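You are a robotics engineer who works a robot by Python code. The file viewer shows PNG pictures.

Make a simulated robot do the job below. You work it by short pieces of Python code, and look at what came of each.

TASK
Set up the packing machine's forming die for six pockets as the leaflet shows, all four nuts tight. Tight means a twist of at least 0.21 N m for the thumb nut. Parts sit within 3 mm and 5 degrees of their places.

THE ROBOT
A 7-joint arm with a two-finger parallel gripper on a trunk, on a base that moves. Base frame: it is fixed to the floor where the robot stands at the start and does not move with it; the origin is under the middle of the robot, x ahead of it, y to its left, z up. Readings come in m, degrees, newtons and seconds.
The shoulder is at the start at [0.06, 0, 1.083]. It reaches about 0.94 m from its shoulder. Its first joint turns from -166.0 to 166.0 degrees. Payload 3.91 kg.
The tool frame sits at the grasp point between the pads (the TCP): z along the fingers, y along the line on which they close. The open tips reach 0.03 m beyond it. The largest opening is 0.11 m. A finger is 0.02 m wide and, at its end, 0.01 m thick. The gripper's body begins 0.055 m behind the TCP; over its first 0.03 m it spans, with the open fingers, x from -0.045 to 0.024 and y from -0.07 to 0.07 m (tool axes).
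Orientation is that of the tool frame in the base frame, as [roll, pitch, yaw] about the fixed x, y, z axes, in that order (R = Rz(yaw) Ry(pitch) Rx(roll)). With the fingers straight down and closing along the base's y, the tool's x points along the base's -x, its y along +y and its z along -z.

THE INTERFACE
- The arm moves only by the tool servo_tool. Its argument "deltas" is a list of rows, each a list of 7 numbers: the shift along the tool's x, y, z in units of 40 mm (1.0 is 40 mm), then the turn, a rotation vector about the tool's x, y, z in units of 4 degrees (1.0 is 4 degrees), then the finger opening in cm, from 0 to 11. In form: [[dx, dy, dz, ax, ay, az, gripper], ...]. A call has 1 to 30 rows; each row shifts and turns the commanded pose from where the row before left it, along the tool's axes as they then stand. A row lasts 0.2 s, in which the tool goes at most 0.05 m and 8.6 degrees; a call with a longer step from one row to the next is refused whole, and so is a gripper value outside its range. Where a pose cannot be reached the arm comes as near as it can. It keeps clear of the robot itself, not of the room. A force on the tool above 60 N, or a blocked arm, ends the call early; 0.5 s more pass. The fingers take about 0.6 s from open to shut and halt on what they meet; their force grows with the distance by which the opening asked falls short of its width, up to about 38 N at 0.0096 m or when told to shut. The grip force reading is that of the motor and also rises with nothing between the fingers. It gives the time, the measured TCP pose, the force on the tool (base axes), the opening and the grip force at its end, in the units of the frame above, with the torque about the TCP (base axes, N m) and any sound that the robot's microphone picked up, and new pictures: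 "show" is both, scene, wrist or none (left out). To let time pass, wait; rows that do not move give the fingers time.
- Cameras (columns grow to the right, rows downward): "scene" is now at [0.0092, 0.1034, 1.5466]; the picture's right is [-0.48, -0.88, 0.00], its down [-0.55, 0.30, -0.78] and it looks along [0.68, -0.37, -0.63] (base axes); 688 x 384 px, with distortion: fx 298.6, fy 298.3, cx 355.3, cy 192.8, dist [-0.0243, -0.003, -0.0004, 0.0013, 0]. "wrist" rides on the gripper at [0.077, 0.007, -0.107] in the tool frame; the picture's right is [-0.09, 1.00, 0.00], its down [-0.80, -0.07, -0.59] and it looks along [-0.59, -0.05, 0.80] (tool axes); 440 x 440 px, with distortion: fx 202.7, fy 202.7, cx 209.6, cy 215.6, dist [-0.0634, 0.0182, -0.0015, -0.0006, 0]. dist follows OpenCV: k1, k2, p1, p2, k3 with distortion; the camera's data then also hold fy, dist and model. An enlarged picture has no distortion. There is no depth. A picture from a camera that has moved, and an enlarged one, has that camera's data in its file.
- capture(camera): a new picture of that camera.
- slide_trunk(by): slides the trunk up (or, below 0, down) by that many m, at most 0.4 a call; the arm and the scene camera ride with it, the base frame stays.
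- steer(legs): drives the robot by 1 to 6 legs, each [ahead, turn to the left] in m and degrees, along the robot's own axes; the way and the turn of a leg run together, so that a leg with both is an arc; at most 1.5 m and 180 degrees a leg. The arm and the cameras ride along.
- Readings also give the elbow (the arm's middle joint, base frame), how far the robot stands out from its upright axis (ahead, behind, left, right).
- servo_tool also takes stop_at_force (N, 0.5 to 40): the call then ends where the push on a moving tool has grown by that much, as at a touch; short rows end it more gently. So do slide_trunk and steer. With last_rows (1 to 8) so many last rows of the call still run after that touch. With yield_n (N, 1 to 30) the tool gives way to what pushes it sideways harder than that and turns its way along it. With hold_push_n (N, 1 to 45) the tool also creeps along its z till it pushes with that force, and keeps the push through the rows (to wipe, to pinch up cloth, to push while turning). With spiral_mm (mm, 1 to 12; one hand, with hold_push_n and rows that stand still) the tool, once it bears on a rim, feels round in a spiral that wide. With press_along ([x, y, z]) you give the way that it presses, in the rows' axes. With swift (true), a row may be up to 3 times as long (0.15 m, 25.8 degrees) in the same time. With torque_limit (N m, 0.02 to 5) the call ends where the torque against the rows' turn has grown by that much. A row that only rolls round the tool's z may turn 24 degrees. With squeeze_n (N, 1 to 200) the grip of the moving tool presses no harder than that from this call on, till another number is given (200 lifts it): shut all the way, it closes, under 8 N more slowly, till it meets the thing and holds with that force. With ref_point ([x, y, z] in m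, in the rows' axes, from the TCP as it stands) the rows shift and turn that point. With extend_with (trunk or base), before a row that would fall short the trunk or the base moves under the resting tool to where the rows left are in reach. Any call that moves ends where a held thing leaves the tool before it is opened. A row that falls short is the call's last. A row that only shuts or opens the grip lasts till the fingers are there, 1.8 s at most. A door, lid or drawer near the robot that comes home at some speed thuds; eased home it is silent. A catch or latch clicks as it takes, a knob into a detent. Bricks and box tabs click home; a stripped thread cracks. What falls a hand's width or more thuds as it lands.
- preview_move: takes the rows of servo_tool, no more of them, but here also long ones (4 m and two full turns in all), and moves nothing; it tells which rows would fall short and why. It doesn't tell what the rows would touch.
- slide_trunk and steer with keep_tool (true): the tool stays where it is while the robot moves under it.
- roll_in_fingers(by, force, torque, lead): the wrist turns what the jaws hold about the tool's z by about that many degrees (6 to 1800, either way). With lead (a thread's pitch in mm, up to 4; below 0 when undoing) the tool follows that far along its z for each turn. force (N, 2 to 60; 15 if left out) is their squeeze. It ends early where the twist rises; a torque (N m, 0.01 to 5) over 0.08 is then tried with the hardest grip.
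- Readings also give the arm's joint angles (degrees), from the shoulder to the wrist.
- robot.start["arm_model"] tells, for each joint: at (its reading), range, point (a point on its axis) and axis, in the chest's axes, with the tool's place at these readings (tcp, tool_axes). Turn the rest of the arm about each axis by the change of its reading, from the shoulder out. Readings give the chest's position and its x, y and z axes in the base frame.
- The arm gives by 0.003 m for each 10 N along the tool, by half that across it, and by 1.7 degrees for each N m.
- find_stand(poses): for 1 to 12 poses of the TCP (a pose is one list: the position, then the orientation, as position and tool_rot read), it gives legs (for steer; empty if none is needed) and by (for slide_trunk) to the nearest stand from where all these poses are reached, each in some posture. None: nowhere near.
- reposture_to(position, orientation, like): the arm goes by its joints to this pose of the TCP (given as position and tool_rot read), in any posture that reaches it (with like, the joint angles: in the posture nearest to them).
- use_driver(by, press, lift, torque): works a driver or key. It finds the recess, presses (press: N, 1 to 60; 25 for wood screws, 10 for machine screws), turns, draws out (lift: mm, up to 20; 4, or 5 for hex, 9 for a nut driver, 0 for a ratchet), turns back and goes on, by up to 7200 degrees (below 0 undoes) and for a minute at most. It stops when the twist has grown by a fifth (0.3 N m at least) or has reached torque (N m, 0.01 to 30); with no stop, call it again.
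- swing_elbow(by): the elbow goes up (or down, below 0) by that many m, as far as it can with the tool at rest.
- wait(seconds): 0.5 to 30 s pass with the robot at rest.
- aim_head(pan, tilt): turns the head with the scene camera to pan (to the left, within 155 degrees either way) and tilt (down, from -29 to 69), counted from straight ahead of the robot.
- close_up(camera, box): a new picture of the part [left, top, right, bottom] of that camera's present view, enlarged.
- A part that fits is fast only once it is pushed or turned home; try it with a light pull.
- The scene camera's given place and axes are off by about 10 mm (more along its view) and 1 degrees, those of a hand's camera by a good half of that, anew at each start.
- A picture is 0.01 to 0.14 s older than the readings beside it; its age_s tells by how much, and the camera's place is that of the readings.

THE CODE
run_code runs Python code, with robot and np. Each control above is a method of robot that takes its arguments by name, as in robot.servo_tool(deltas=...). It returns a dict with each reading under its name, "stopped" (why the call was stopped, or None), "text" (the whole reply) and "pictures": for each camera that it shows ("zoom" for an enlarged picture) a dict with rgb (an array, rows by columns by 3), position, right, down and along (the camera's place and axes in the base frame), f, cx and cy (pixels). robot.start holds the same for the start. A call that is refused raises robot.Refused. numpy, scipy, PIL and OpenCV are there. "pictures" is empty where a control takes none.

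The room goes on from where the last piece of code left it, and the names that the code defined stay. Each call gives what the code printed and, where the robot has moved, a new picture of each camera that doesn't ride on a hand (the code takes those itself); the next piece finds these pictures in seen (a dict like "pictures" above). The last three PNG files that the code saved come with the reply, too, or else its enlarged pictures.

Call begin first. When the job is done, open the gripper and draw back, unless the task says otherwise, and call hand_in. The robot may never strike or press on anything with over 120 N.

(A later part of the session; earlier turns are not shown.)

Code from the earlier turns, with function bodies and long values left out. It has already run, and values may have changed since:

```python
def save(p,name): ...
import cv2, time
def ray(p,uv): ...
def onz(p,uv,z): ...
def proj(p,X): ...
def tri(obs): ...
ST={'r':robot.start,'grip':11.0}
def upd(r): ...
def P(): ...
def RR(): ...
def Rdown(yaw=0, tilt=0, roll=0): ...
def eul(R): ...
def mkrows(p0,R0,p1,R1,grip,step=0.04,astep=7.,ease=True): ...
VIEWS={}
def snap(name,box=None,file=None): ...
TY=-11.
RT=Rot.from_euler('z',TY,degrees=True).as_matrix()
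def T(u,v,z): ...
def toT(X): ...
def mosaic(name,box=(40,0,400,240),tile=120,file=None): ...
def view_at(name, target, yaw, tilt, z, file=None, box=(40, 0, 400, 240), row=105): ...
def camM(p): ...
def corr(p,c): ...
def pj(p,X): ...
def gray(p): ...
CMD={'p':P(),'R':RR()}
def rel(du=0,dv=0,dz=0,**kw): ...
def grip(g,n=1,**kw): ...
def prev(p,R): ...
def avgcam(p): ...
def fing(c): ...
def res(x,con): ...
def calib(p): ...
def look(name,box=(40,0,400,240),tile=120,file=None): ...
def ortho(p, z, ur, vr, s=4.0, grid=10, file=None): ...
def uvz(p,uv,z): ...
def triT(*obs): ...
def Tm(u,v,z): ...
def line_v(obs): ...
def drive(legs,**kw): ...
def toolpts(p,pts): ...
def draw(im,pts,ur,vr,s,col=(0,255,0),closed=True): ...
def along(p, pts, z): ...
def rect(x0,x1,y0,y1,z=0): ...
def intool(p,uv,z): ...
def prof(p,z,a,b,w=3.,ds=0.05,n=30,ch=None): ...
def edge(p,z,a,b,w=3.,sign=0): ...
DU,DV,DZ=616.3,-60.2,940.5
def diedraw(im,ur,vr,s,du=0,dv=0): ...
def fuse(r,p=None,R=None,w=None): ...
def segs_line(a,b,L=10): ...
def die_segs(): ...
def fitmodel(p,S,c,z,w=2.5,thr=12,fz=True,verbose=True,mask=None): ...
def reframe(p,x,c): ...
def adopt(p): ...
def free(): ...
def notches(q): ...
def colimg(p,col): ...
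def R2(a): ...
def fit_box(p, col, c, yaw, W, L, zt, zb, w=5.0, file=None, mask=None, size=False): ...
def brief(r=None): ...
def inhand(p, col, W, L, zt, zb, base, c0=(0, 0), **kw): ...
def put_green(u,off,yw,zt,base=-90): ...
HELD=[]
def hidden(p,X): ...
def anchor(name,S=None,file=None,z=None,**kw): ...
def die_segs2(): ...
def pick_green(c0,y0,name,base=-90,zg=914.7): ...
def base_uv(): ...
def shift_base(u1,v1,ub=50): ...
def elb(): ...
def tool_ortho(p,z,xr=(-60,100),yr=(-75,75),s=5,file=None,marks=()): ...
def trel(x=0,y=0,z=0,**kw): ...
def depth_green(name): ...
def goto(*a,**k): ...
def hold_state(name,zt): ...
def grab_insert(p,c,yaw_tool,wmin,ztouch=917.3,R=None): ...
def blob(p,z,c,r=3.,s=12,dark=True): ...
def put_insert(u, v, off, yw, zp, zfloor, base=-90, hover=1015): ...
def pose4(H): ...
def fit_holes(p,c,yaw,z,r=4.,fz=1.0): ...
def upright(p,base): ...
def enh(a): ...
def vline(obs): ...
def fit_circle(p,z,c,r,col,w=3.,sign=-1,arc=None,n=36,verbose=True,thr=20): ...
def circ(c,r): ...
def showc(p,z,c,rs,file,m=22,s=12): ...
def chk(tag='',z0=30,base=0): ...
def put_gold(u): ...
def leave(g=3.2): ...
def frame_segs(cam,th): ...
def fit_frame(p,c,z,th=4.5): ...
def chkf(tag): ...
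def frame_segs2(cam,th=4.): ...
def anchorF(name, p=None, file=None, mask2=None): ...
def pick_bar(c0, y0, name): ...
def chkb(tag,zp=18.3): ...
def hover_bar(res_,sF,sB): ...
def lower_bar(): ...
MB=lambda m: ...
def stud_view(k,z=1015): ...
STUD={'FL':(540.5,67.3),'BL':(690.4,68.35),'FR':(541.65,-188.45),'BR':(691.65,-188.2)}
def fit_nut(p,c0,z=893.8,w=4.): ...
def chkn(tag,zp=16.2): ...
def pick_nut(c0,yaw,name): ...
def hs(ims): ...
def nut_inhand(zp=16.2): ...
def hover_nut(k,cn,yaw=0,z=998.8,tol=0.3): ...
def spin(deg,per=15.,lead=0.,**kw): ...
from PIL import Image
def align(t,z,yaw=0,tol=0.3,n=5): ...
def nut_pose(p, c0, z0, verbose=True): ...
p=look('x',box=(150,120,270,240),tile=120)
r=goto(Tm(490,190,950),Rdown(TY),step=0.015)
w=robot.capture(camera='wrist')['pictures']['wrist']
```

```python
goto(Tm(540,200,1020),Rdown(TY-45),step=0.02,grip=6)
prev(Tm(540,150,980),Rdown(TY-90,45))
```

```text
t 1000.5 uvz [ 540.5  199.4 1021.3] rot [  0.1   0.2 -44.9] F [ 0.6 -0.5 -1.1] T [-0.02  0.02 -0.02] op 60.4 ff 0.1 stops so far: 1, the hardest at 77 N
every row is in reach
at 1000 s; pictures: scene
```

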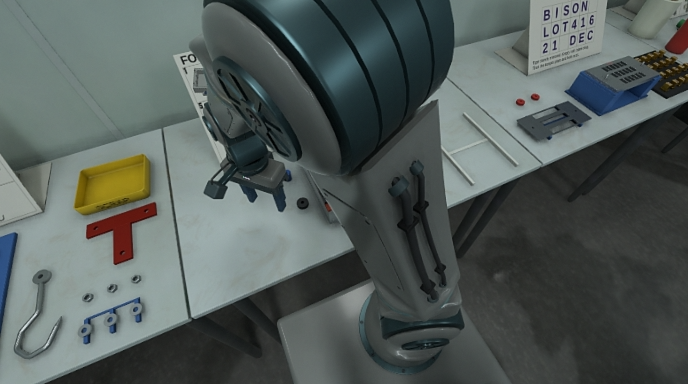

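```python
goto(Tm(540,170,1020),Rdown(TY-90,45),step=0.02,astep=5)
goto(Tm(540,140,975),None,step=0.01)
w=robot.capture(camera='wrist')['pictures']['wrist']; c=pj(w,[Tm(540.5,67.3,962)])[0]; print(c)
z=robot.close_up(camera='wrist',box=[int(c[0]-37),int(c[1]-37),int(c[0]+37),int(c[1]+37)])['pictures']['zoom']
save(w,'a.png'); Image.fromarray(z['rgb']).resize((880,880),Image.BICUBIC).save('b.png')
def vplane(p,v,ur,zr,s=16):
    us=np.arange(ur[0],ur[1],1/s); zs=np.arange(zr[1],zr[0],-1/s)
    U,Z=np.meshgrid(us,zs); X=np.stack([U,np.full_like(U,v),Z],-1).reshape(-1,3)/1000@RT.T
    m=pj(p,X).reshape(len(zs),len(us),2).astype(np.float32)
    im=cv2.remap(p['rgb'],m[...,0],m[...,1],cv2.INTER_CUBIC); im=(255*(im/255.)**0.6).astype(np.uint8)
    for z_ in np.arange(np.ceil(zr[0]/5)*5,zr[1],5):
        y=int(round((zr[1]-z_)*s)); cv2.line(im,(0,y),(14,y),(255,255,0),1); cv2.putText(im,'%d'%z_,(16,y+4),0,0.45,(255,255,0),1)
    return im
p=look('side',box=(int(c[0]-40),int(c[1]-40),int(c[0]+40),int(c[1]+40)),tile=80)
save(vplane(p,78.3,(510,570),(935,982)),'c.png')
```

```text
t 1003.7 uvz [ 540.6  170.  1018.6] rot [ -0.1 -44.8 -90.1] F [-0.8  0.3 -0.3] T [-0.    0.02 -0.04] op 60.4 ff 0.1 stops so far: 1, the hardest at 77 N
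t 1005.5 uvz [539.1 139.2 974.9] rot [ -0.2 -44.6 -90. ] F [ 1.   0.4 -0.3] T [ 0.   -0.02 -0.01] op 60.4 ff 0.1 stops so far: 1, the hardest at 77 N
[211.6039 212.9149]
at 1005 s; pictures: scene, a.png, b.png, c.png
```

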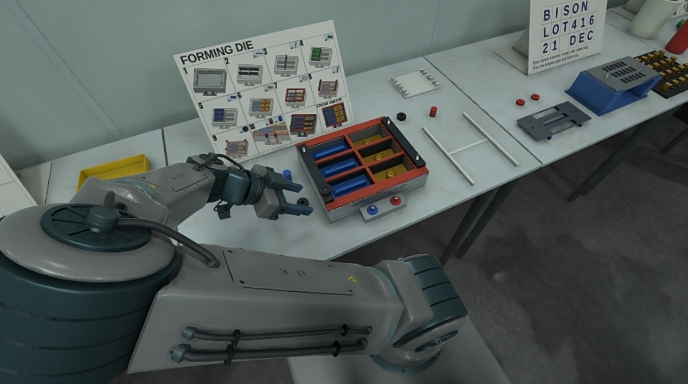

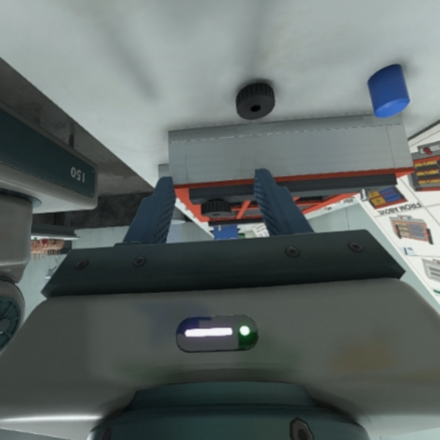

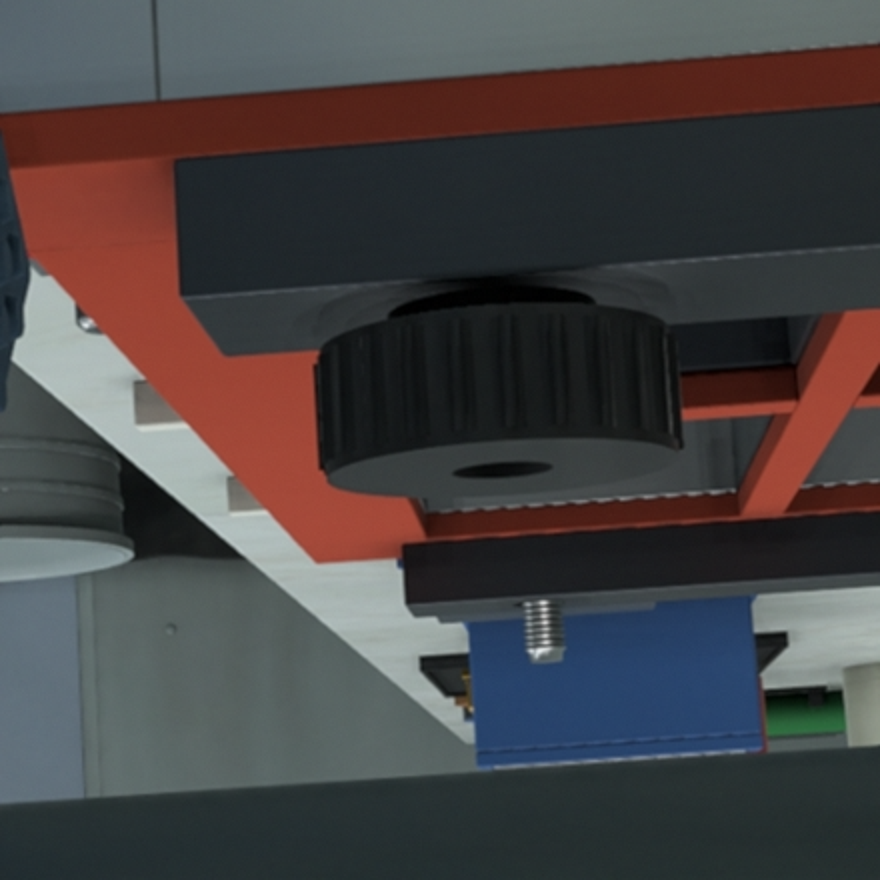

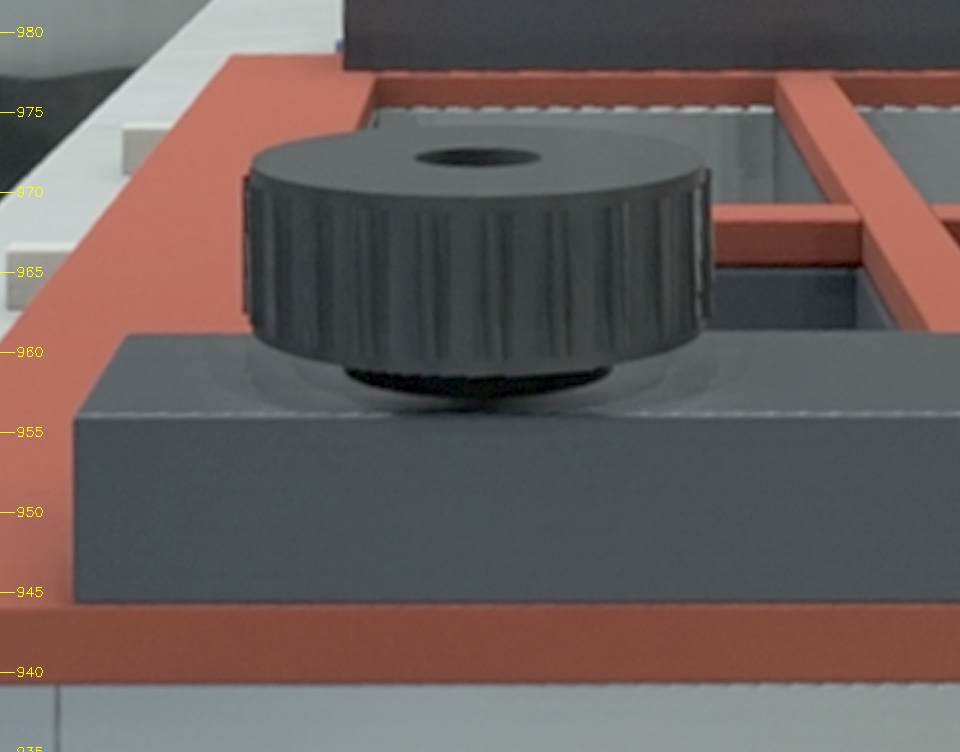

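```python
def pick_nut(c0,yaw,name):
    free(); goto(Tm(*c0,985),Rdown(TY+yaw),step=0.02,grip=4.2,quiet=True)
    goto(Tm(*c0,955),step=0.01,quiet=True)
    p=look(name,box=(90,60,330,240)); c=fit_nut(p,c0); i0=showc(p,893.8,c,[4.3,15],None,m=20,s=11); adopt(p)
    assert np.linalg.norm(c-np.array(c0))<6
    goto(Tm(*c,930),step=0.008,quiet=True)
    r=goto(Tm(*c,905),step=0.002,stop_at_force=3); assert r['stopped'] and P()[2]<0.913
    rel(dz=0.0007,step=0.001,quiet=True)
    grip(0,3); free(); upd(robot.wait(seconds=1.5))
    q1,i1=chkn('gripped')
    rel(dz=0.003,step=0.001,hold=3,quiet=True); r=rel(dz=0.007,step=0.002,hold=4)
    q2,i2=chkn('lifted'); save(hs([i0,i1,i2]),'a.png'); return q2
goto(Tm(540,160,1030),None,step=0.015,quiet=True)
goto(Tm(560,140,1040),Rdown(TY-45),step=0.02,astep=5)
goto(Tm(579.5,120,1030),Rdown(TY+20),step=0.02,astep=6,grip=4.2)
goto(Tm(579.5,120,1010),Rdown(TY+90),step=0.02,astep=6); print(ST['r']['joint angles'])
goto(Tm(579.5,120,975),step=0.01)
p=look('n2',file='b.png'); save(showc(p,893.8,(579.5,120),[4.3,15],None,m=25,s=10),'a.png')
```

```text
t 1010.1 uvz [ 561.2  140.9 1040.8] rot [  0.1  -0.2 -45. ] F [-0.7  0.3 -0.2] T [0.01 0.   0.04] op 60.4 ff 0.0 stops so far: 1, the hardest at 77 N
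t 1012.9 uvz [ 579.   118.8 1031.6] rot [ 0.  0. 20.] F [ 0.8  0.9 -0.3] T [-0.05 -0.02  0.02] op 42.1 ff 0.1 stops so far: 1, the hardest at 77 N
t 1015.8 uvz [ 579.4  119.4 1010.1] rot [ 0.3  0.2 90.1] F [-0.   0.2  0.1] T [-0.01 -0.02  0.01] op 42.1 ff 0.1 stops so far: 1, the hardest at 77 N
[-38.4, 12.6, -29.0, 125.9, 8.6, 43.8, -87.1]
t 1017.1 uvz [580.4 119.2 975.5] rot [ 0.3  0.2 90. ] F [ 0.   0.4 -0.5] T [ 0.02 -0.01 -0.01] op 42.1 ff 0.0 stops so far: 1, the hardest at 77 N
at 1017 s; pictures: scene, b.png, a.png
```

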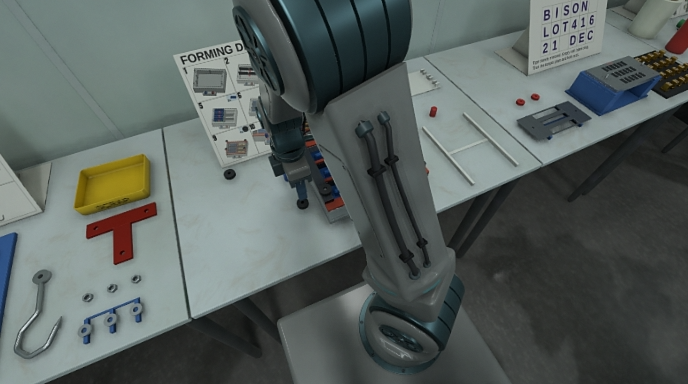

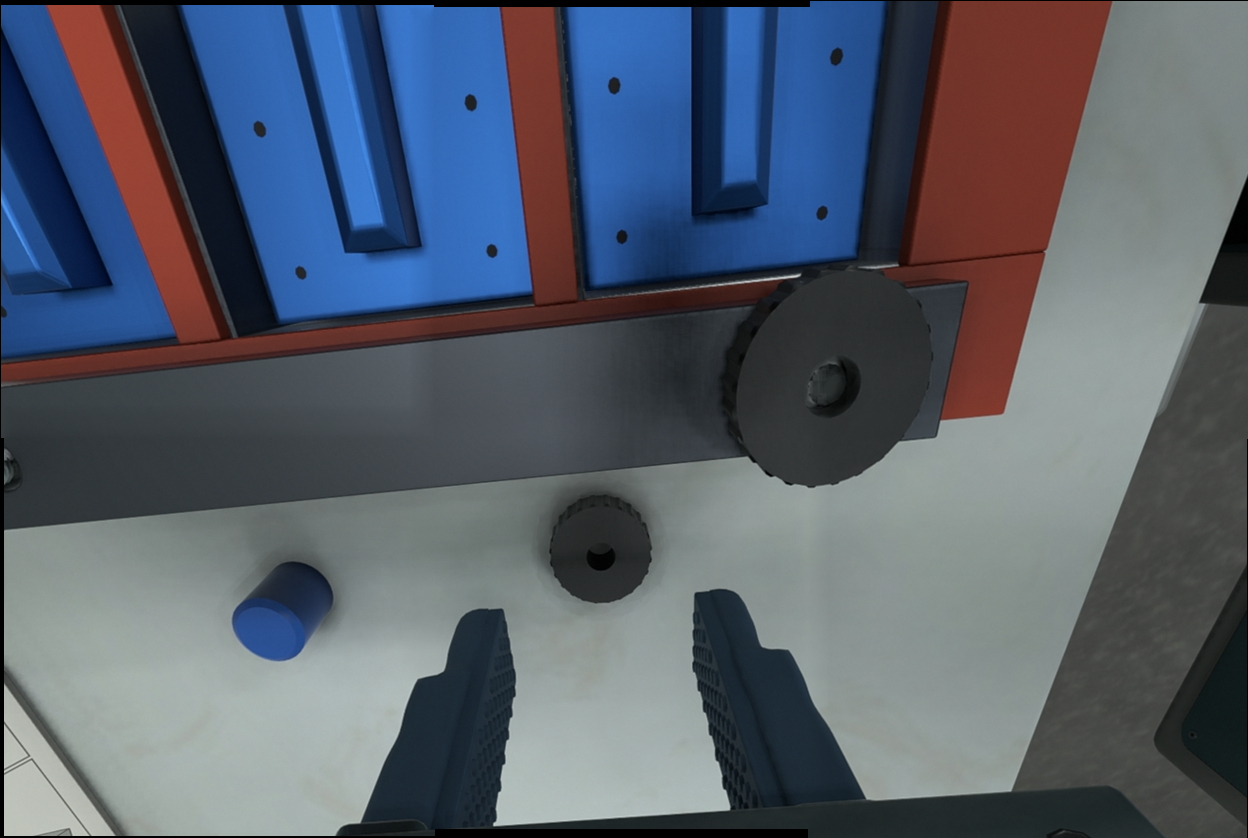

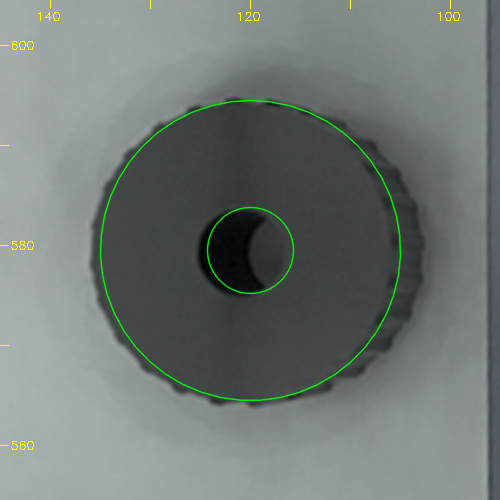

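```python
q=pick_nut((579.4,120.6),90,'n2')
cn,im=nut_inhand(); save(im,'b.png'); print(cn)
```

```text
circle [579.04 120.85] r 15.09 inl 33 37
t 1023.4 uvz [578.2 121.6 910.9] rot [ 0.1 -0.2 90. ] F [ 0.5 -0.3  0.9] T [-0.   -0.05 -0.01] op 42.1 ff 0.2 stops so far: 1, the hardest at 77 N stopped in row 13: the force on the tool changed by as much as was asked; the commanded pose now lies on the row's line, as far along as the tool got
t 1025.3 uvz [578.7 122.8 911.2] rot [ 0.1 -0.2 90. ] F [-0.4  0.4 -0.1] T [ 0.   -0.01  0.01] op 28.9 ff 38.3 mean force: [0.07, 0.12, 0.17] stops so far: 1, the hardest at 77 N
t 1030.4 uvz [577.7 121.1 919.5] rot [ 0.1 -0.2 90. ] F [-0.1  0.7 -0.4] T [-0.   -0.03  0.01] op 28.9 ff 37.8 mean force: [0.06, -0.14, -0.08] stops so far: 1, the hardest at 77 N
circle [-1.31 -0.09] r 14.99 inl 24 24
[-1.3133 -0.0886]
at 1030 s; pictures: scene, a.png, b.png
```

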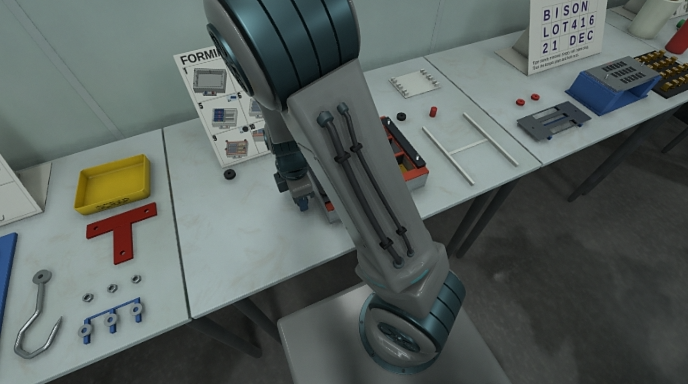

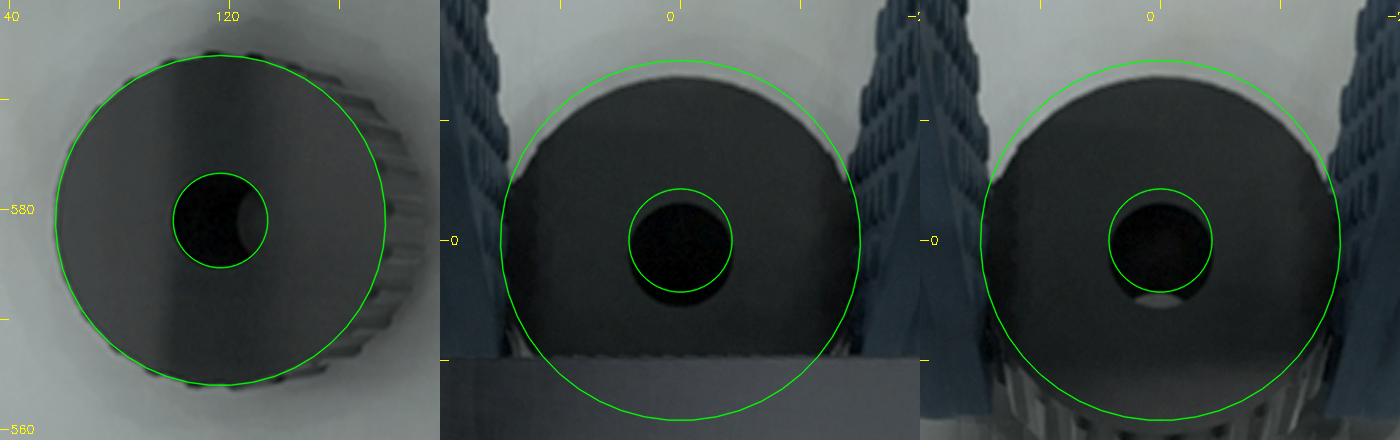

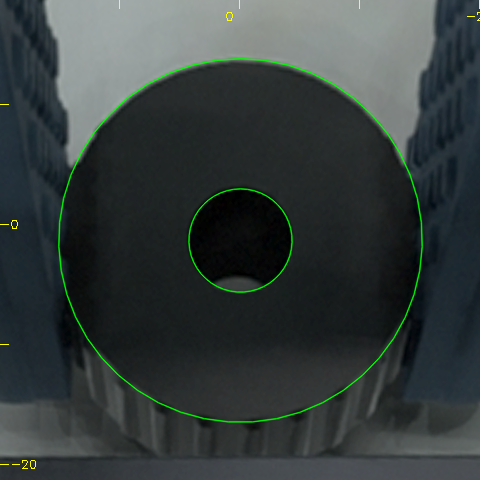

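```python
cn,im=nut_inhand(17.2); print(cn)
HELD[:]=[(-16,16,-16,16,16,32)]
free(); rel(dz=0.03,step=0.005,quiet=True); goto(Tm(579,121,1035),step=0.012,quiet=True)
t=np.array(STUD['BL'])-R2(90)@cn
goto(Tm(*t,1035),Rdown(TY+90),step=0.015)
q=anchorF('al',mask2=MB,file='b.png')
save(showc(q,967.5,STUD['BL'],[4,15],None,m=25,s=12),'a.png')
```

```text
circle [-0.77 -0.12] r 15.13 inl 24 25
[-0.7747 -0.1156]
t 1036.8 uvz [ 691.1   70.1 1033.6] rot [-0.3 -0.1 89.9] F [-0.3  0.  -0.4] T [ 0.01 -0.02  0.  ] op 28.9 ff 38.1 stops so far: 1, the hardest at 77 N
fit du,dv 0.01 -0.00 yaw 0.02 dz -0.02; inliers 29/33 (u 29, v 0) rms 0.16
   tool [ 691.08   68.9  1035.31] [-0.2  -0.12 89.96] shift [0.4 0.  1. ]
at 1037 s; pictures: scene, b.png, a.png
```

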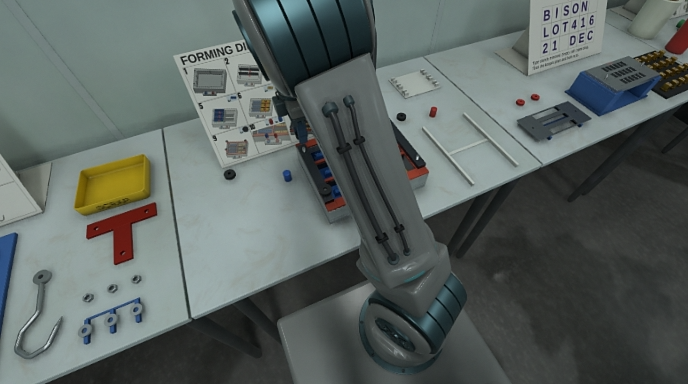

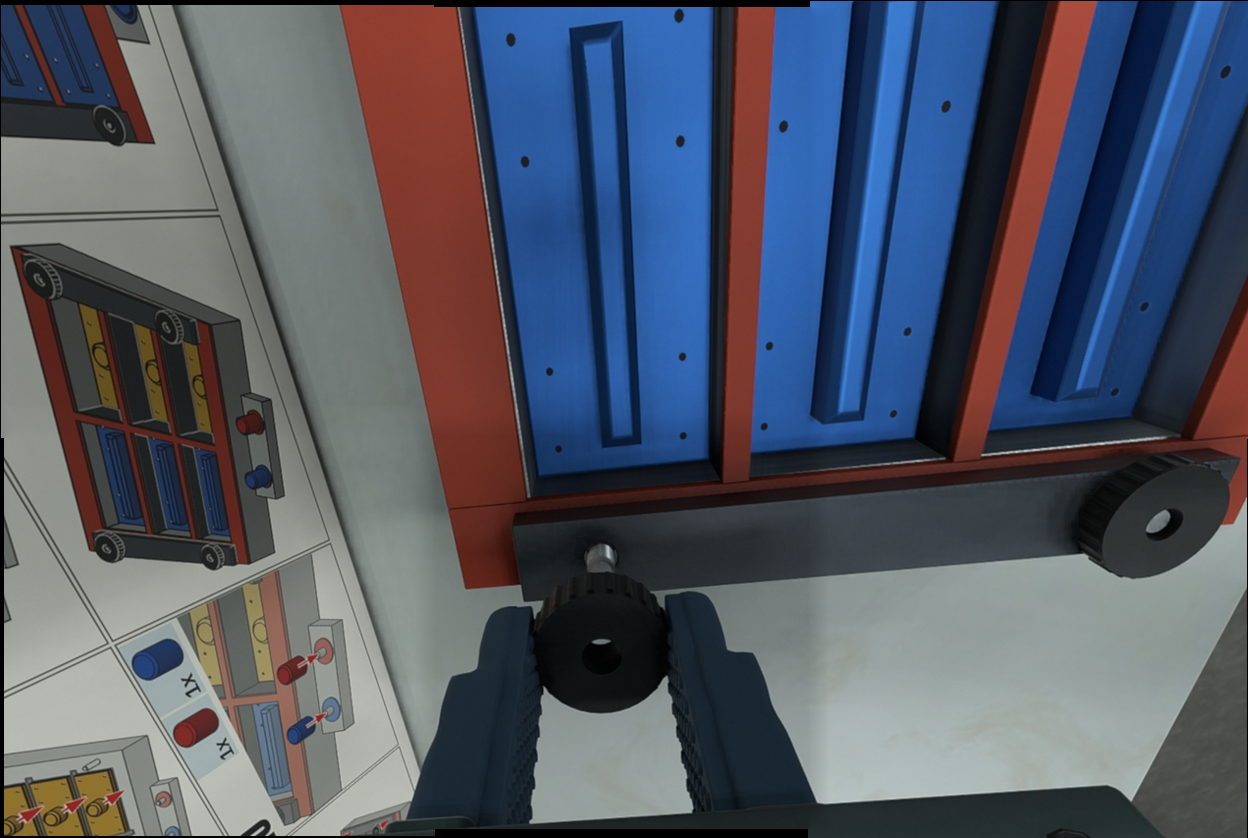

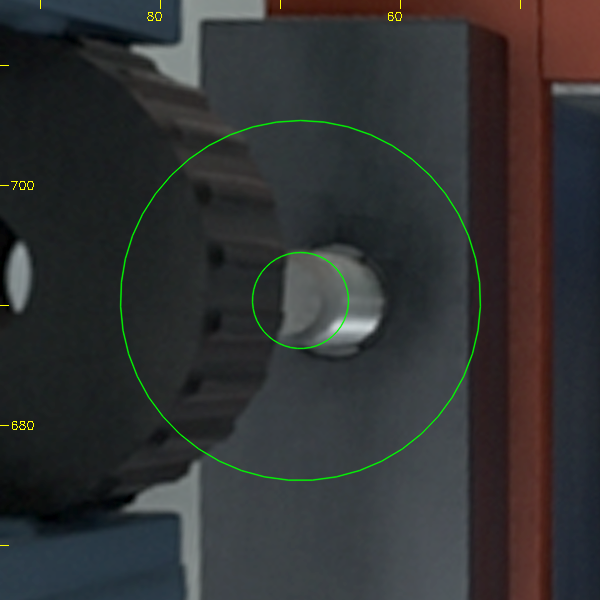

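```python
BZ=956.4
def anchorB(k,name='al'):
    q=anchorF(name,mask2=MB); su,sv=STUD[k]; cam=toT(q['position'])*1000
    sg=1 if k[1]=='L' else -1    # outer edge of the bar
    du=1 if k[0]=='F' else -1
    os_=[]
    for d in (24,30,36,42,48,54,60):
        a=np.array([su+du*d-3,sv+sg*11.85]); b=a+[6,0]
        if hidden(q,Tm(*(a+b)/2,BZ)): continue
        px=pj(q,[Tm(*a,BZ),Tm(*b,BZ)]); H,W=q['rgb'].shape[:2]
        if px.min()<18 or px[:,0].max()>W-18 or px[:,1].max()>H-25: continue
        o,g=edge(q,BZ,a,b,3.5,sg)
        if g>20 and abs(o)<3.3: os_.append(o)
    print('   bar edge',os_)
    if len(os_)>=2:
        o=np.median(os_); q=reframe(q,np.array([0,o,0,0]),np.array([DU,DV])); VIEWS[name]=q
        CMD['p']=q['tcp'].copy(); print('   tool',(toT(q['tcp'])*1000).round(2))
    return q
def hover2(k,cn,yaw,z,tol=0.35):
    t=np.array(STUD[k])-R2(yaw)@cn
    goto(Tm(*t,z),step=0.006,quiet=True)
    for i in range(6):
        q=anchorB(k); e=toT(q['tcp'])[:2]*1000-t
        if np.abs(e).max()<tol: break
        if i<5: goto(Tm(*t,z),Rdown(TY+yaw) if i==0 else CMD['R'],step=0.004,quiet=True)
    print('err',e.round(2)); save(q,'b.png'); return t
q=anchorB('BL')
save(showc(q,967.5,STUD['BL'],[3,4,15],None,m=25,s=12),'a.png')
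t=hover2('BL',cn,90,1002)
```

```text
fit du,dv -0.01 0.00 yaw -0.00 dz 0.01; inliers 31/34 (u 31, v 0) rms 0.17
   tool [ 691.05   68.71 1035.36] [-0.23 -0.15 89.93] shift [ 0.2 -0.   0.8]
   bar edge [np.float64(1.45), np.float64(1.45), np.float64(1.45), np.float64(1.45)]
   tool [ 691.05   67.26 1035.36]
fit du,dv -0.02 0.00 yaw -0.02 dz 0.01; inliers 30/30 (u 30, v 0) rms 0.18
   tool [ 689.62   70.34 1002.03] [-0.26 -0.07 89.98] shift [0.  0.  1.2]
   bar edge [np.float64(0.95), np.float64(0.9)]
   tool [ 689.62   69.41 1002.03]
fit du,dv -0.01 -0.00 yaw -0.01 dz -0.01; inliers 30/30 (u 30, v 0) rms 0.17
   tool [ 690.87   70.08 1002.25] [-0.02  0.27 89.94] shift [ 0.  -0.1  0.7]
   bar edge [np.float64(0.9), np.float64(0.85)]
   tool [ 690.87   69.2  1002.25]
fit du,dv -0.01 -0.00 yaw -0.01 dz 0.01; inliers 30/30 (u 30, v 0) rms 0.17
   tool [ 690.86   70.08 1002.07] [-0.04  0.33 89.95] shift [ 0.1 -0.   0.4]
   bar edge [np.float64(0.9), np.float64(0.9)]
   tool [ 690.86   69.18 1002.07]
fit du,dv 0.00 -0.00 yaw 0.01 dz -0.01; inliers 32/32 (u 32, v 0) rms 0.17
   tool [ 689.5    69.59 1001.73] [-0.07  0.35 89.94] shift [ 0.4 -0.1  0.5]
   bar edge [np.float64(0.65), np.float64(0.65)]
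   tool [ 689.5    68.94 1001.73]
fit du,dv 0.01 0.00 yaw 0.01 dz -0.01; inliers 32/32 (u 32, v 0) rms 0.17
   tool [ 689.47   69.59 1001.82] [-0.08  0.36 89.96] shift [ 0.3 -0.1  0.5]
   bar edge [np.float64(0.7), np.float64(0.7)]
   tool [ 689.47   68.89 1001.82]
fit du,dv -0.01 -0.00 yaw -0.02 dz 0.00; inliers 30/30 (u 30, v 0) rms 0.18
   tool [ 691.11   70.26 1002.9 ] [-0.05  0.34 89.95] shift [ 0.2 -0.1  0.5]
   bar edge [np.float64(0.95), np.float64(0.95)]
   tool [ 691.11   69.31 1002.9 ]
err [0.83 0.18]
at 1040 s; pictures: scene, a.png, b.png
```

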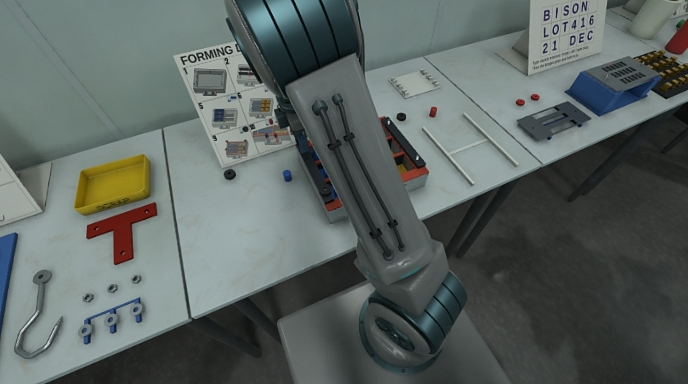

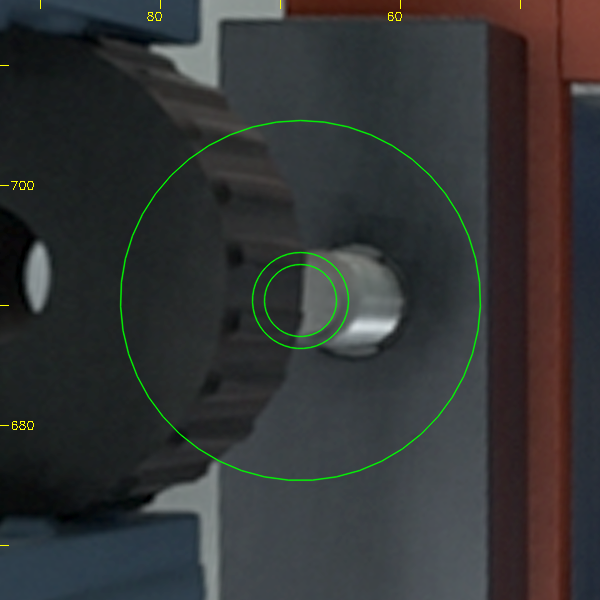

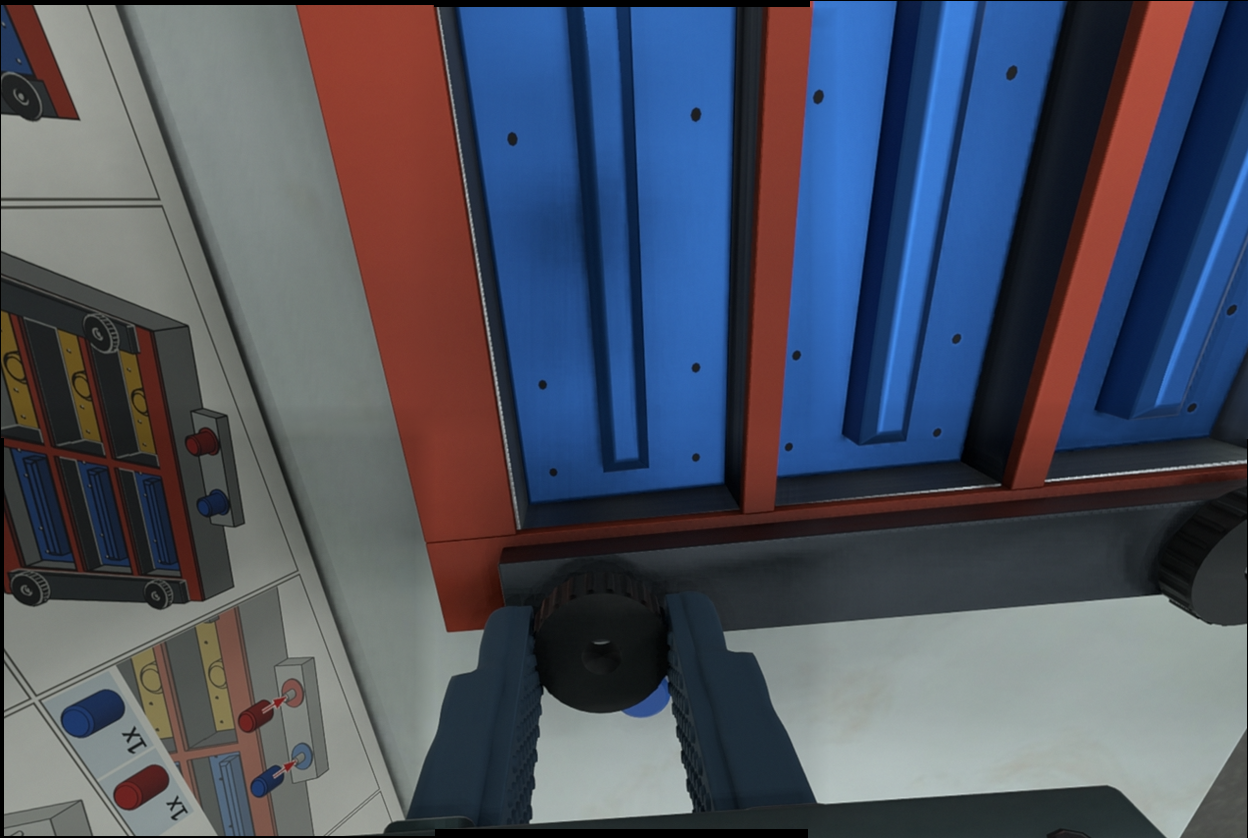

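```python
r=goto(Tm(t[0]+0.3,t[1],989),step=0.001,stop_at_force=3)
r=upd(robot.wait(seconds=0.5)); brief(r)
q,im=chkn('x',17.2); save(im,'a.png')
```

```text
t 1043.6 uvz [689.1  70.4 991.3] rot [-0.   0.4 90.1] F [0.1 0.9 0.2] T [ 0.01  0.04 -0.01] op 28.9 ff 38.3 stops so far: 1, the hardest at 77 N stopped in row 13: the force on the tool changed by as much as was asked; the commanded pose now lies on the row's line, as far along as the tool got
t 1044.1 uvz [689.2  70.4 991.3] rot [ 0.1  0.4 90.1] F [-2.6 -0.  -0.2] T [-0.02  0.04  0.02] op 28.9 ff 38.0 mean force: [-1.47, 0.13, 0.51] stops so far: 1, the hardest at 77 N
at 1044 s; pictures: scene, a.png
```

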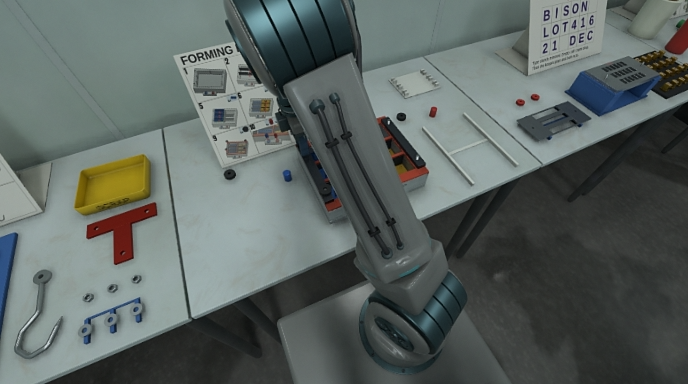

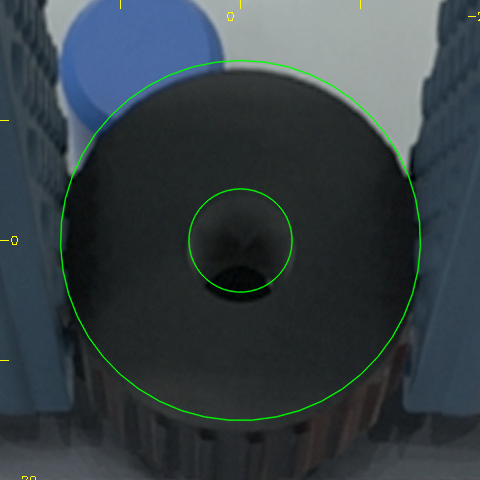

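```python
print(ST['r']['joint angles'])
r=spin(180,per=10,hold_push_n=3,torque_limit=0.25,ref_point=[-cn[0]/1000,cn[1]/1000,0.02]); print(r['joint angles'])
q,im=chkn('x',17.2); save(im,'a.png')
```

```text
[-25.5, 28.0, -27.5, 107.4, 16.4, 48.6, -100.9]
t 1048.1 uvz [689.2  66.4 991. ] rot [ -0.1  -0.1 -90.3] F [-1.6 -6.5  1.3] T [-0.   -0.03  0.04] op 28.9 ff 38.2 stops so far: 1, the hardest at 77 N
[-48.7, 42.1, -63.1, 107.5, 44.0, 59.1, 56.3]
at 1048 s; pictures: scene, a.png
```

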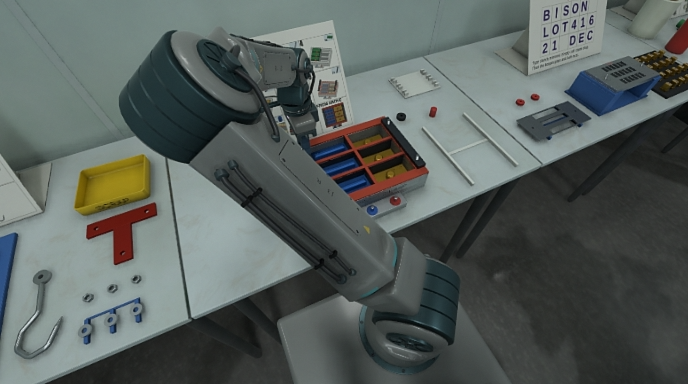

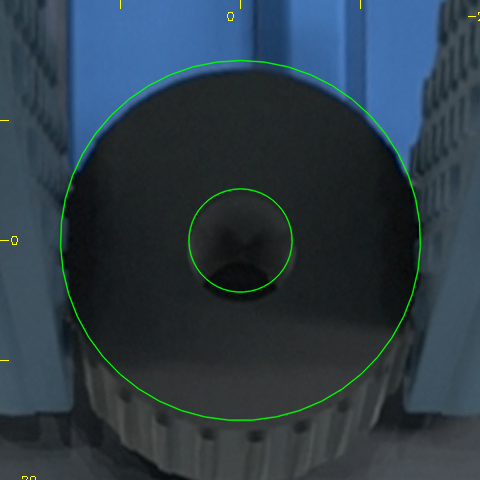

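```python
def recentre(z,yaw,k,ztop):
    q=anchorB(k); 
    return q
grip(3.8,2); HELD[:]=[]
q=anchorB('BL')
save(nut_pose(q,STUD['BL'],975),'a.png')
```

```text
t 1049.7 uvz [689.3  66.8 990.9] rot [  0.   -0.2 -90.7] F [ 0.2 -0.1 -0.2] T [ 0.01  0.04 -0.02] op 37.7 ff 0.0 mean force: [-0.46, -0.4, 0.06] stops so far: 1, the hardest at 77 N
fit du,dv 0.01 0.00 yaw -0.00 dz -0.01; inliers 3/3 (u 3, v 0) rms 0.05
   tool [690.45  66.86 990.65] [ -0.06  -0.08 -90.69] shift [ 0.3 -0.1  0.1]
   bar edge []
at 1050 s; pictures: scene, a.png
```

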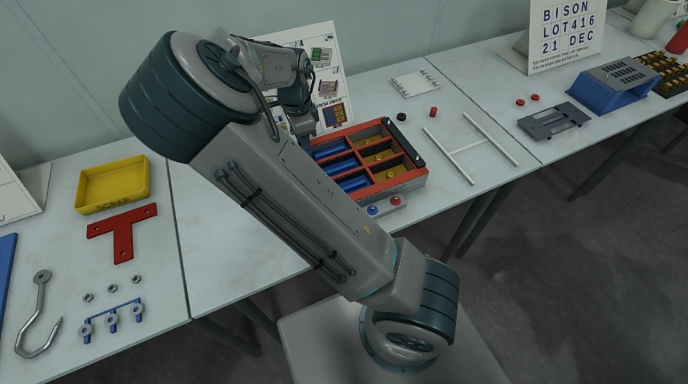

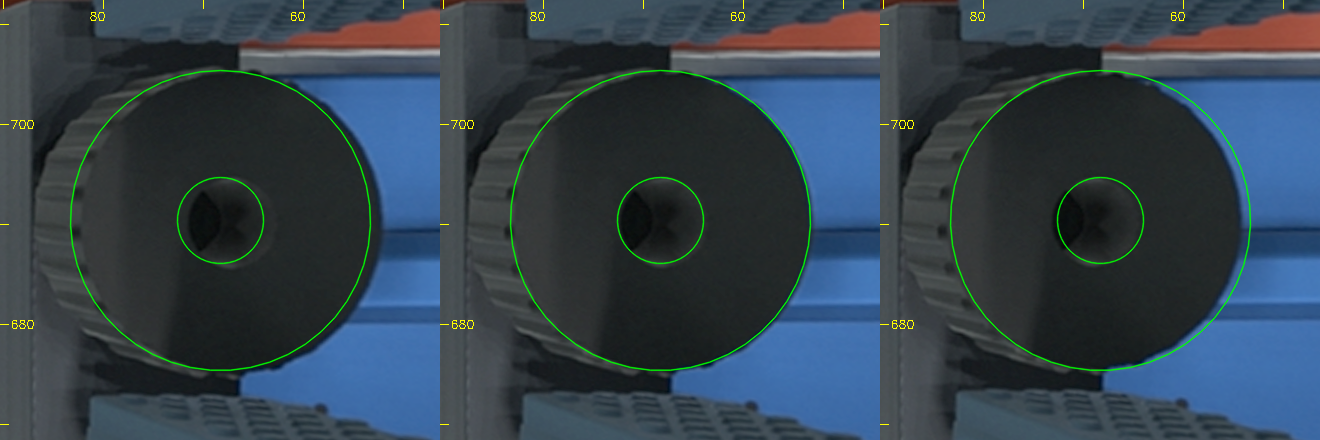

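```python
goto(Tm(690.4,68.0,993.5),Rdown(TY-90),step=0.003)
r=robot.roll_in_fingers(by=1800,lead=1.25,force=12,torque=0.3); free(); fuse(r); brief(r); print(r['joint angles'])
p=look('x',box=(150,120,270,240),tile=120)
print((toT(p['tcp'])*1000).round(1))
save(nut_pose(p,STUD['BL'],970.5),'a.png')
```

```text
t 1050.5 uvz [690.5  69.  993. ] rot [  0.1  -0.1 -89.5] F [-0.9  0.  -0.6] T [-0.03  0.01  0.  ] op 37.7 ff 0.1 stops so far: 1, the hardest at 77 N
t 1110.2 uvz [690.1  67.7 989.7] rot [ -0.6  -0.4 160.2] F [ 0.3 -0.  -0.4] T [ 0.02 -0.01  0.  ] op 45.4 ff 0.0 mean force: [-0.24, -0.09, -0.13] stops so far: 1, the hardest at 77 N fingers rolled: 1010.0 strokes: 7
[-44.3, 37.6, -55.5, 107.6, 38.4, 55.8, 170.2]
[690.6  67.6 989.9]
at 1110 s; pictures: scene, a.png
```

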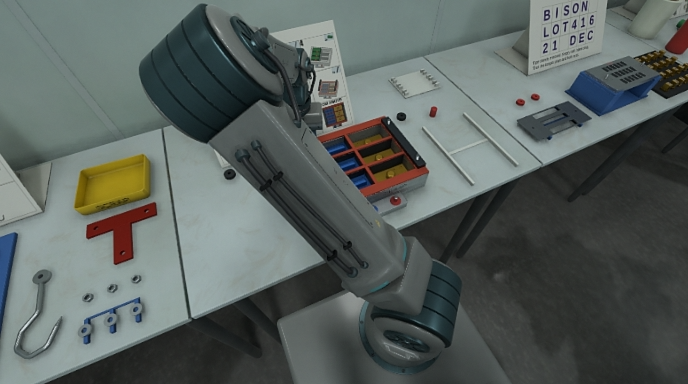

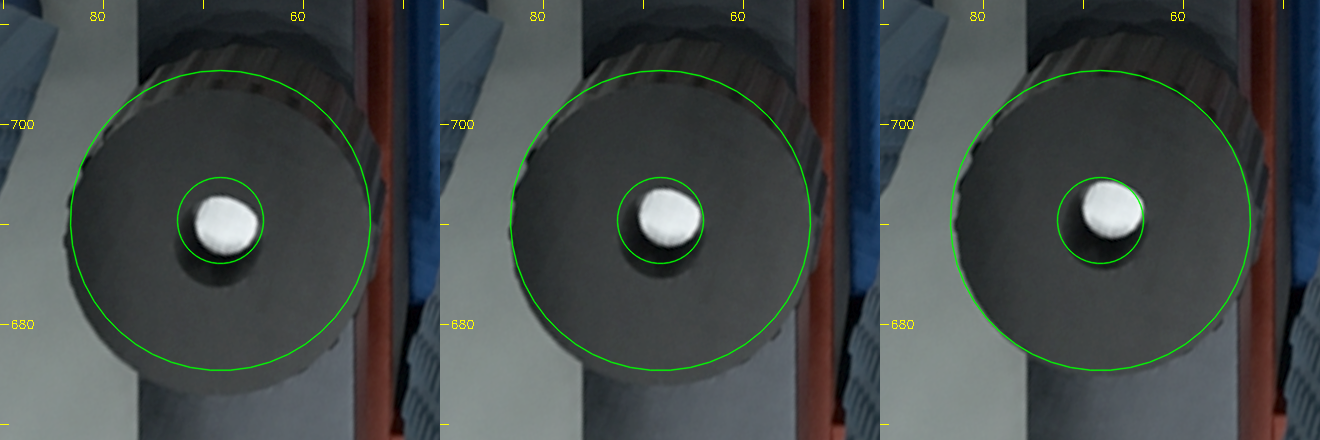

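```python
r=robot.roll_in_fingers(by=720,lead=1.25,force=12,torque=0.3); free(); fuse(r); brief(r); print(r['joint angles'])
p=look('x',box=(150,120,270,240),tile=120)
print((toT(p['tcp'])*1000).round(1))
save(nut_pose(p,STUD['BL'],970.5),'a.png')
```

```text
t 1152.5 uvz [689.9  68.  988.7] rot [  -0.3    0.9 -104.9] F [-0.6 -0.1  0.1] T [0.02 0.   0.04] op 45.3 ff 0.0 mean force: [0.11, 0.03, -0.08] stops so far: 1, the hardest at 77 N fingers rolled: 285.0 strokes: 5 stopped: the twist at the wrist rose to the torque asked for
[-25.7, 28.5, -28.8, 107.6, 19.1, 48.6, 91.2]
[690.7  68.4 988.5]
at 1153 s; pictures: scene, a.png
```

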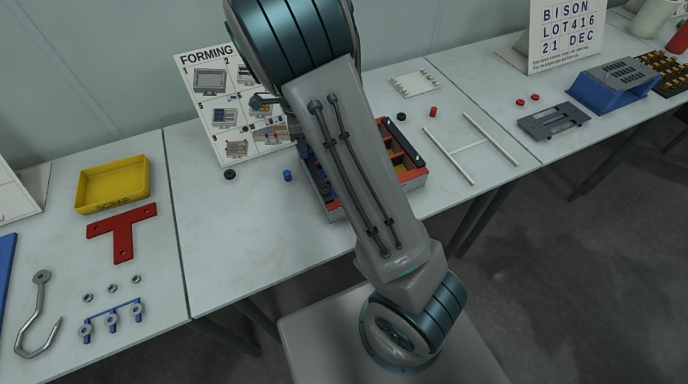

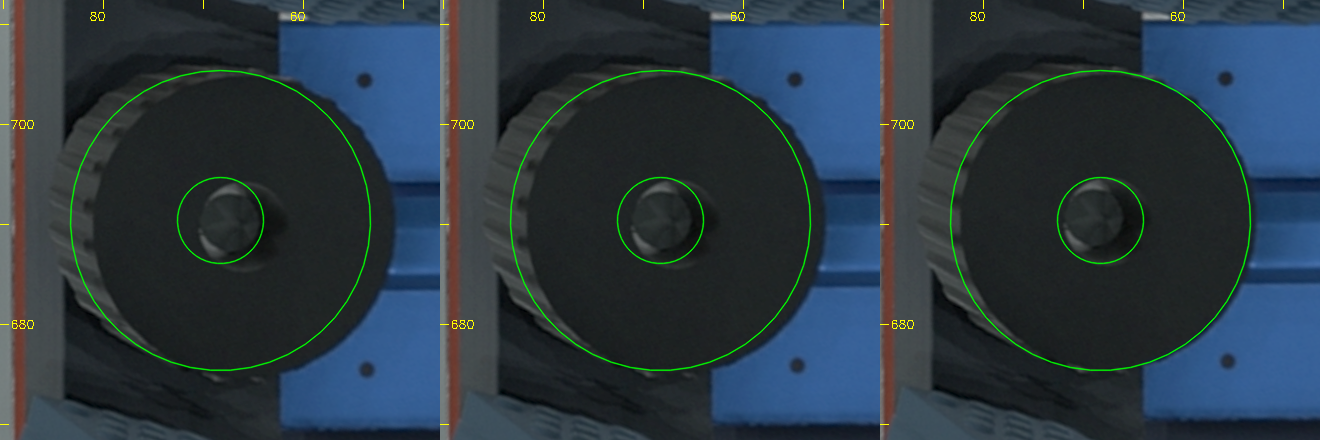

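```python
rel(dz=0.05,step=0.008,quiet=True)
goto(Tm(690,150,1040),Rdown(TY-45),step=0.02,astep=6,grip=4.2,quiet=True)
goto(Tm(750,274,1010),Rdown(TY),step=0.02,astep=6)
goto(Tm(755,274,975),step=0.01); print(ST['r']['joint angles'])
p=look('n3',file='b.png'); save(showc(p,893.8,(758,274),[4.3,15],None,m=25,s=10),'a.png')
```

```text
t 1159.3 uvz [ 750.5  275.4 1009. ] rot [ 0.   0.3 -0.1] F [-0.6 -0.7  0.2] T [-0.01 -0.04 -0.01] op 41.8 ff 0.1 stops so far: 1, the hardest at 77 N
t 1160.6 uvz [754.6 273.6 975.5] rot [ 0.   0.3 -0.2] F [1.3 0.1 0.4] T [-0.03 -0.03 -0.02] op 41.8 ff 0.1 stops so far: 1, the hardest at 77 N
[-25.7, 41.0, -3.6, 82.8, 2.9, 56.5, 20.8]
at 1161 s; pictures: scene, b.png, a.png
```

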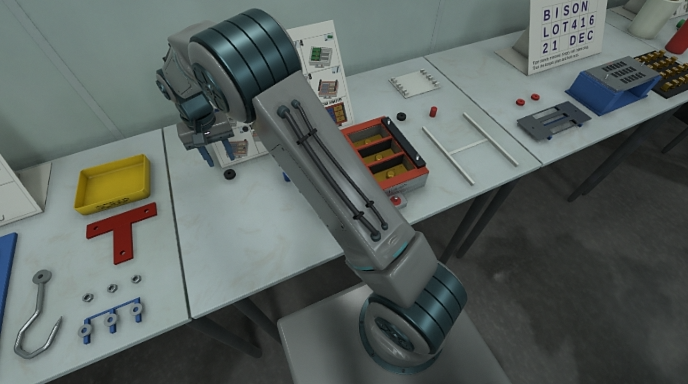

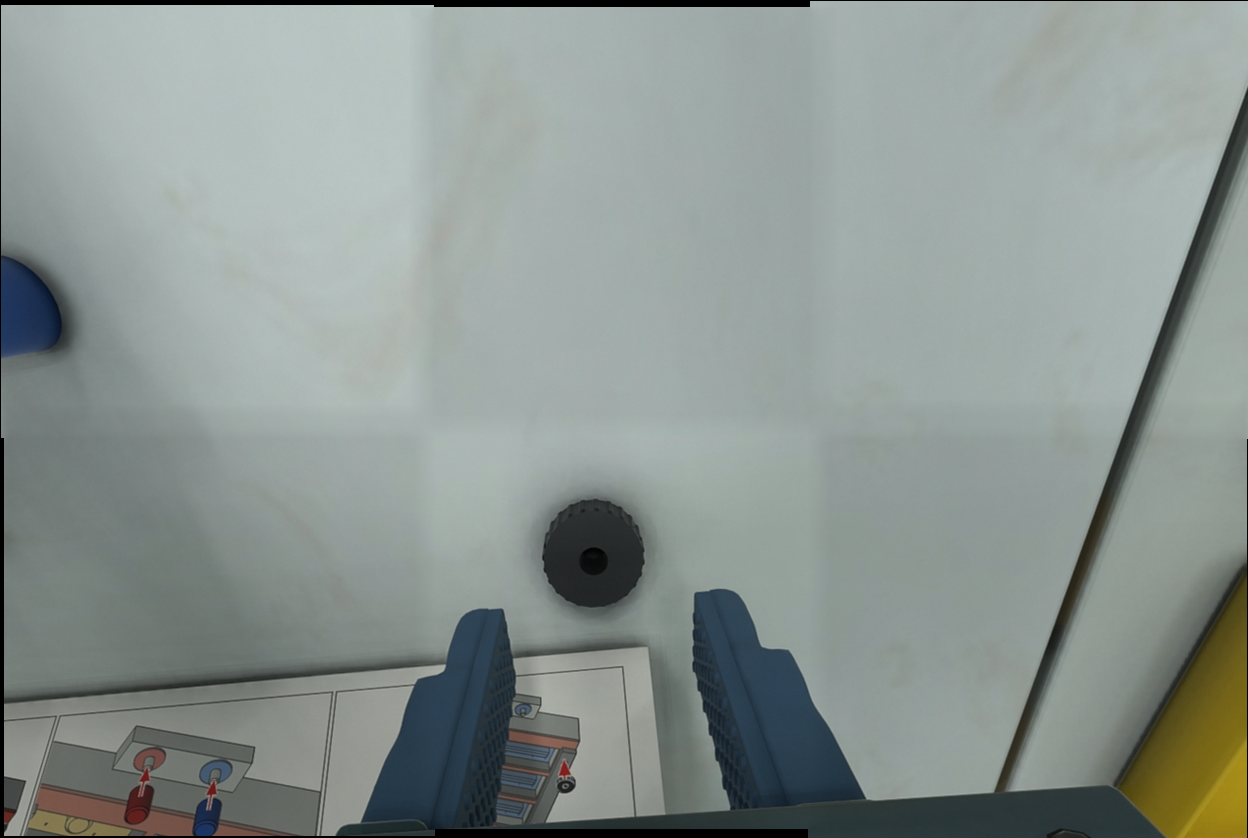

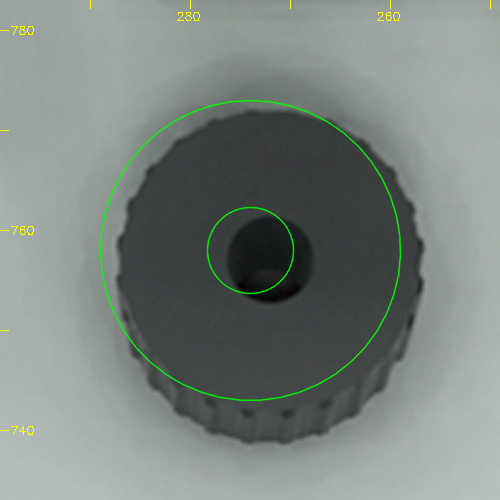

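```python
q=pick_nut((757,272),0,'n3')
cn,im=nut_inhand(16.8); save(im,'b.png'); print(cn)
```

```text
circle [757.04 272.14] r 15.04 inl 34 37
t 1166.9 uvz [757.1 271.9 911. ] rot [ 0.   0.2 -0.2] F [-0.4  0.   1.8] T [-0.01 -0.   -0.02] op 41.8 ff 0.1 stops so far: 1, the hardest at 77 N stopped in row 13: the force on the tool changed by as much as was asked; the commanded pose now lies on the row's line, as far along as the tool got
t 1168.5 uvz [757.9 271.4 911.4] rot [-0.2 -0.1 -0.2] F [0.5 0.3 0.3] T [ 0.02 -0.01  0.  ] op 28.6 ff 38.3 mean force: [-0.43, 0.39, -0.04] stops so far: 1, the hardest at 77 N
t 1173.6 uvz [756.2 272.1 920.1] rot [-0.2 -0.1 -0.2] F [-0.2  0.4  0.3] T [-0.01  0.02  0.  ] op 28.6 ff 38.3 mean force: [0.07, 0.19, -0.45] stops so far: 1, the hardest at 77 N
circle [ 0.51 -0.16] r 15.16 inl 24 24
[ 0.5114 -0.1574]
at 1174 s; pictures: scene, a.png, b.png
```

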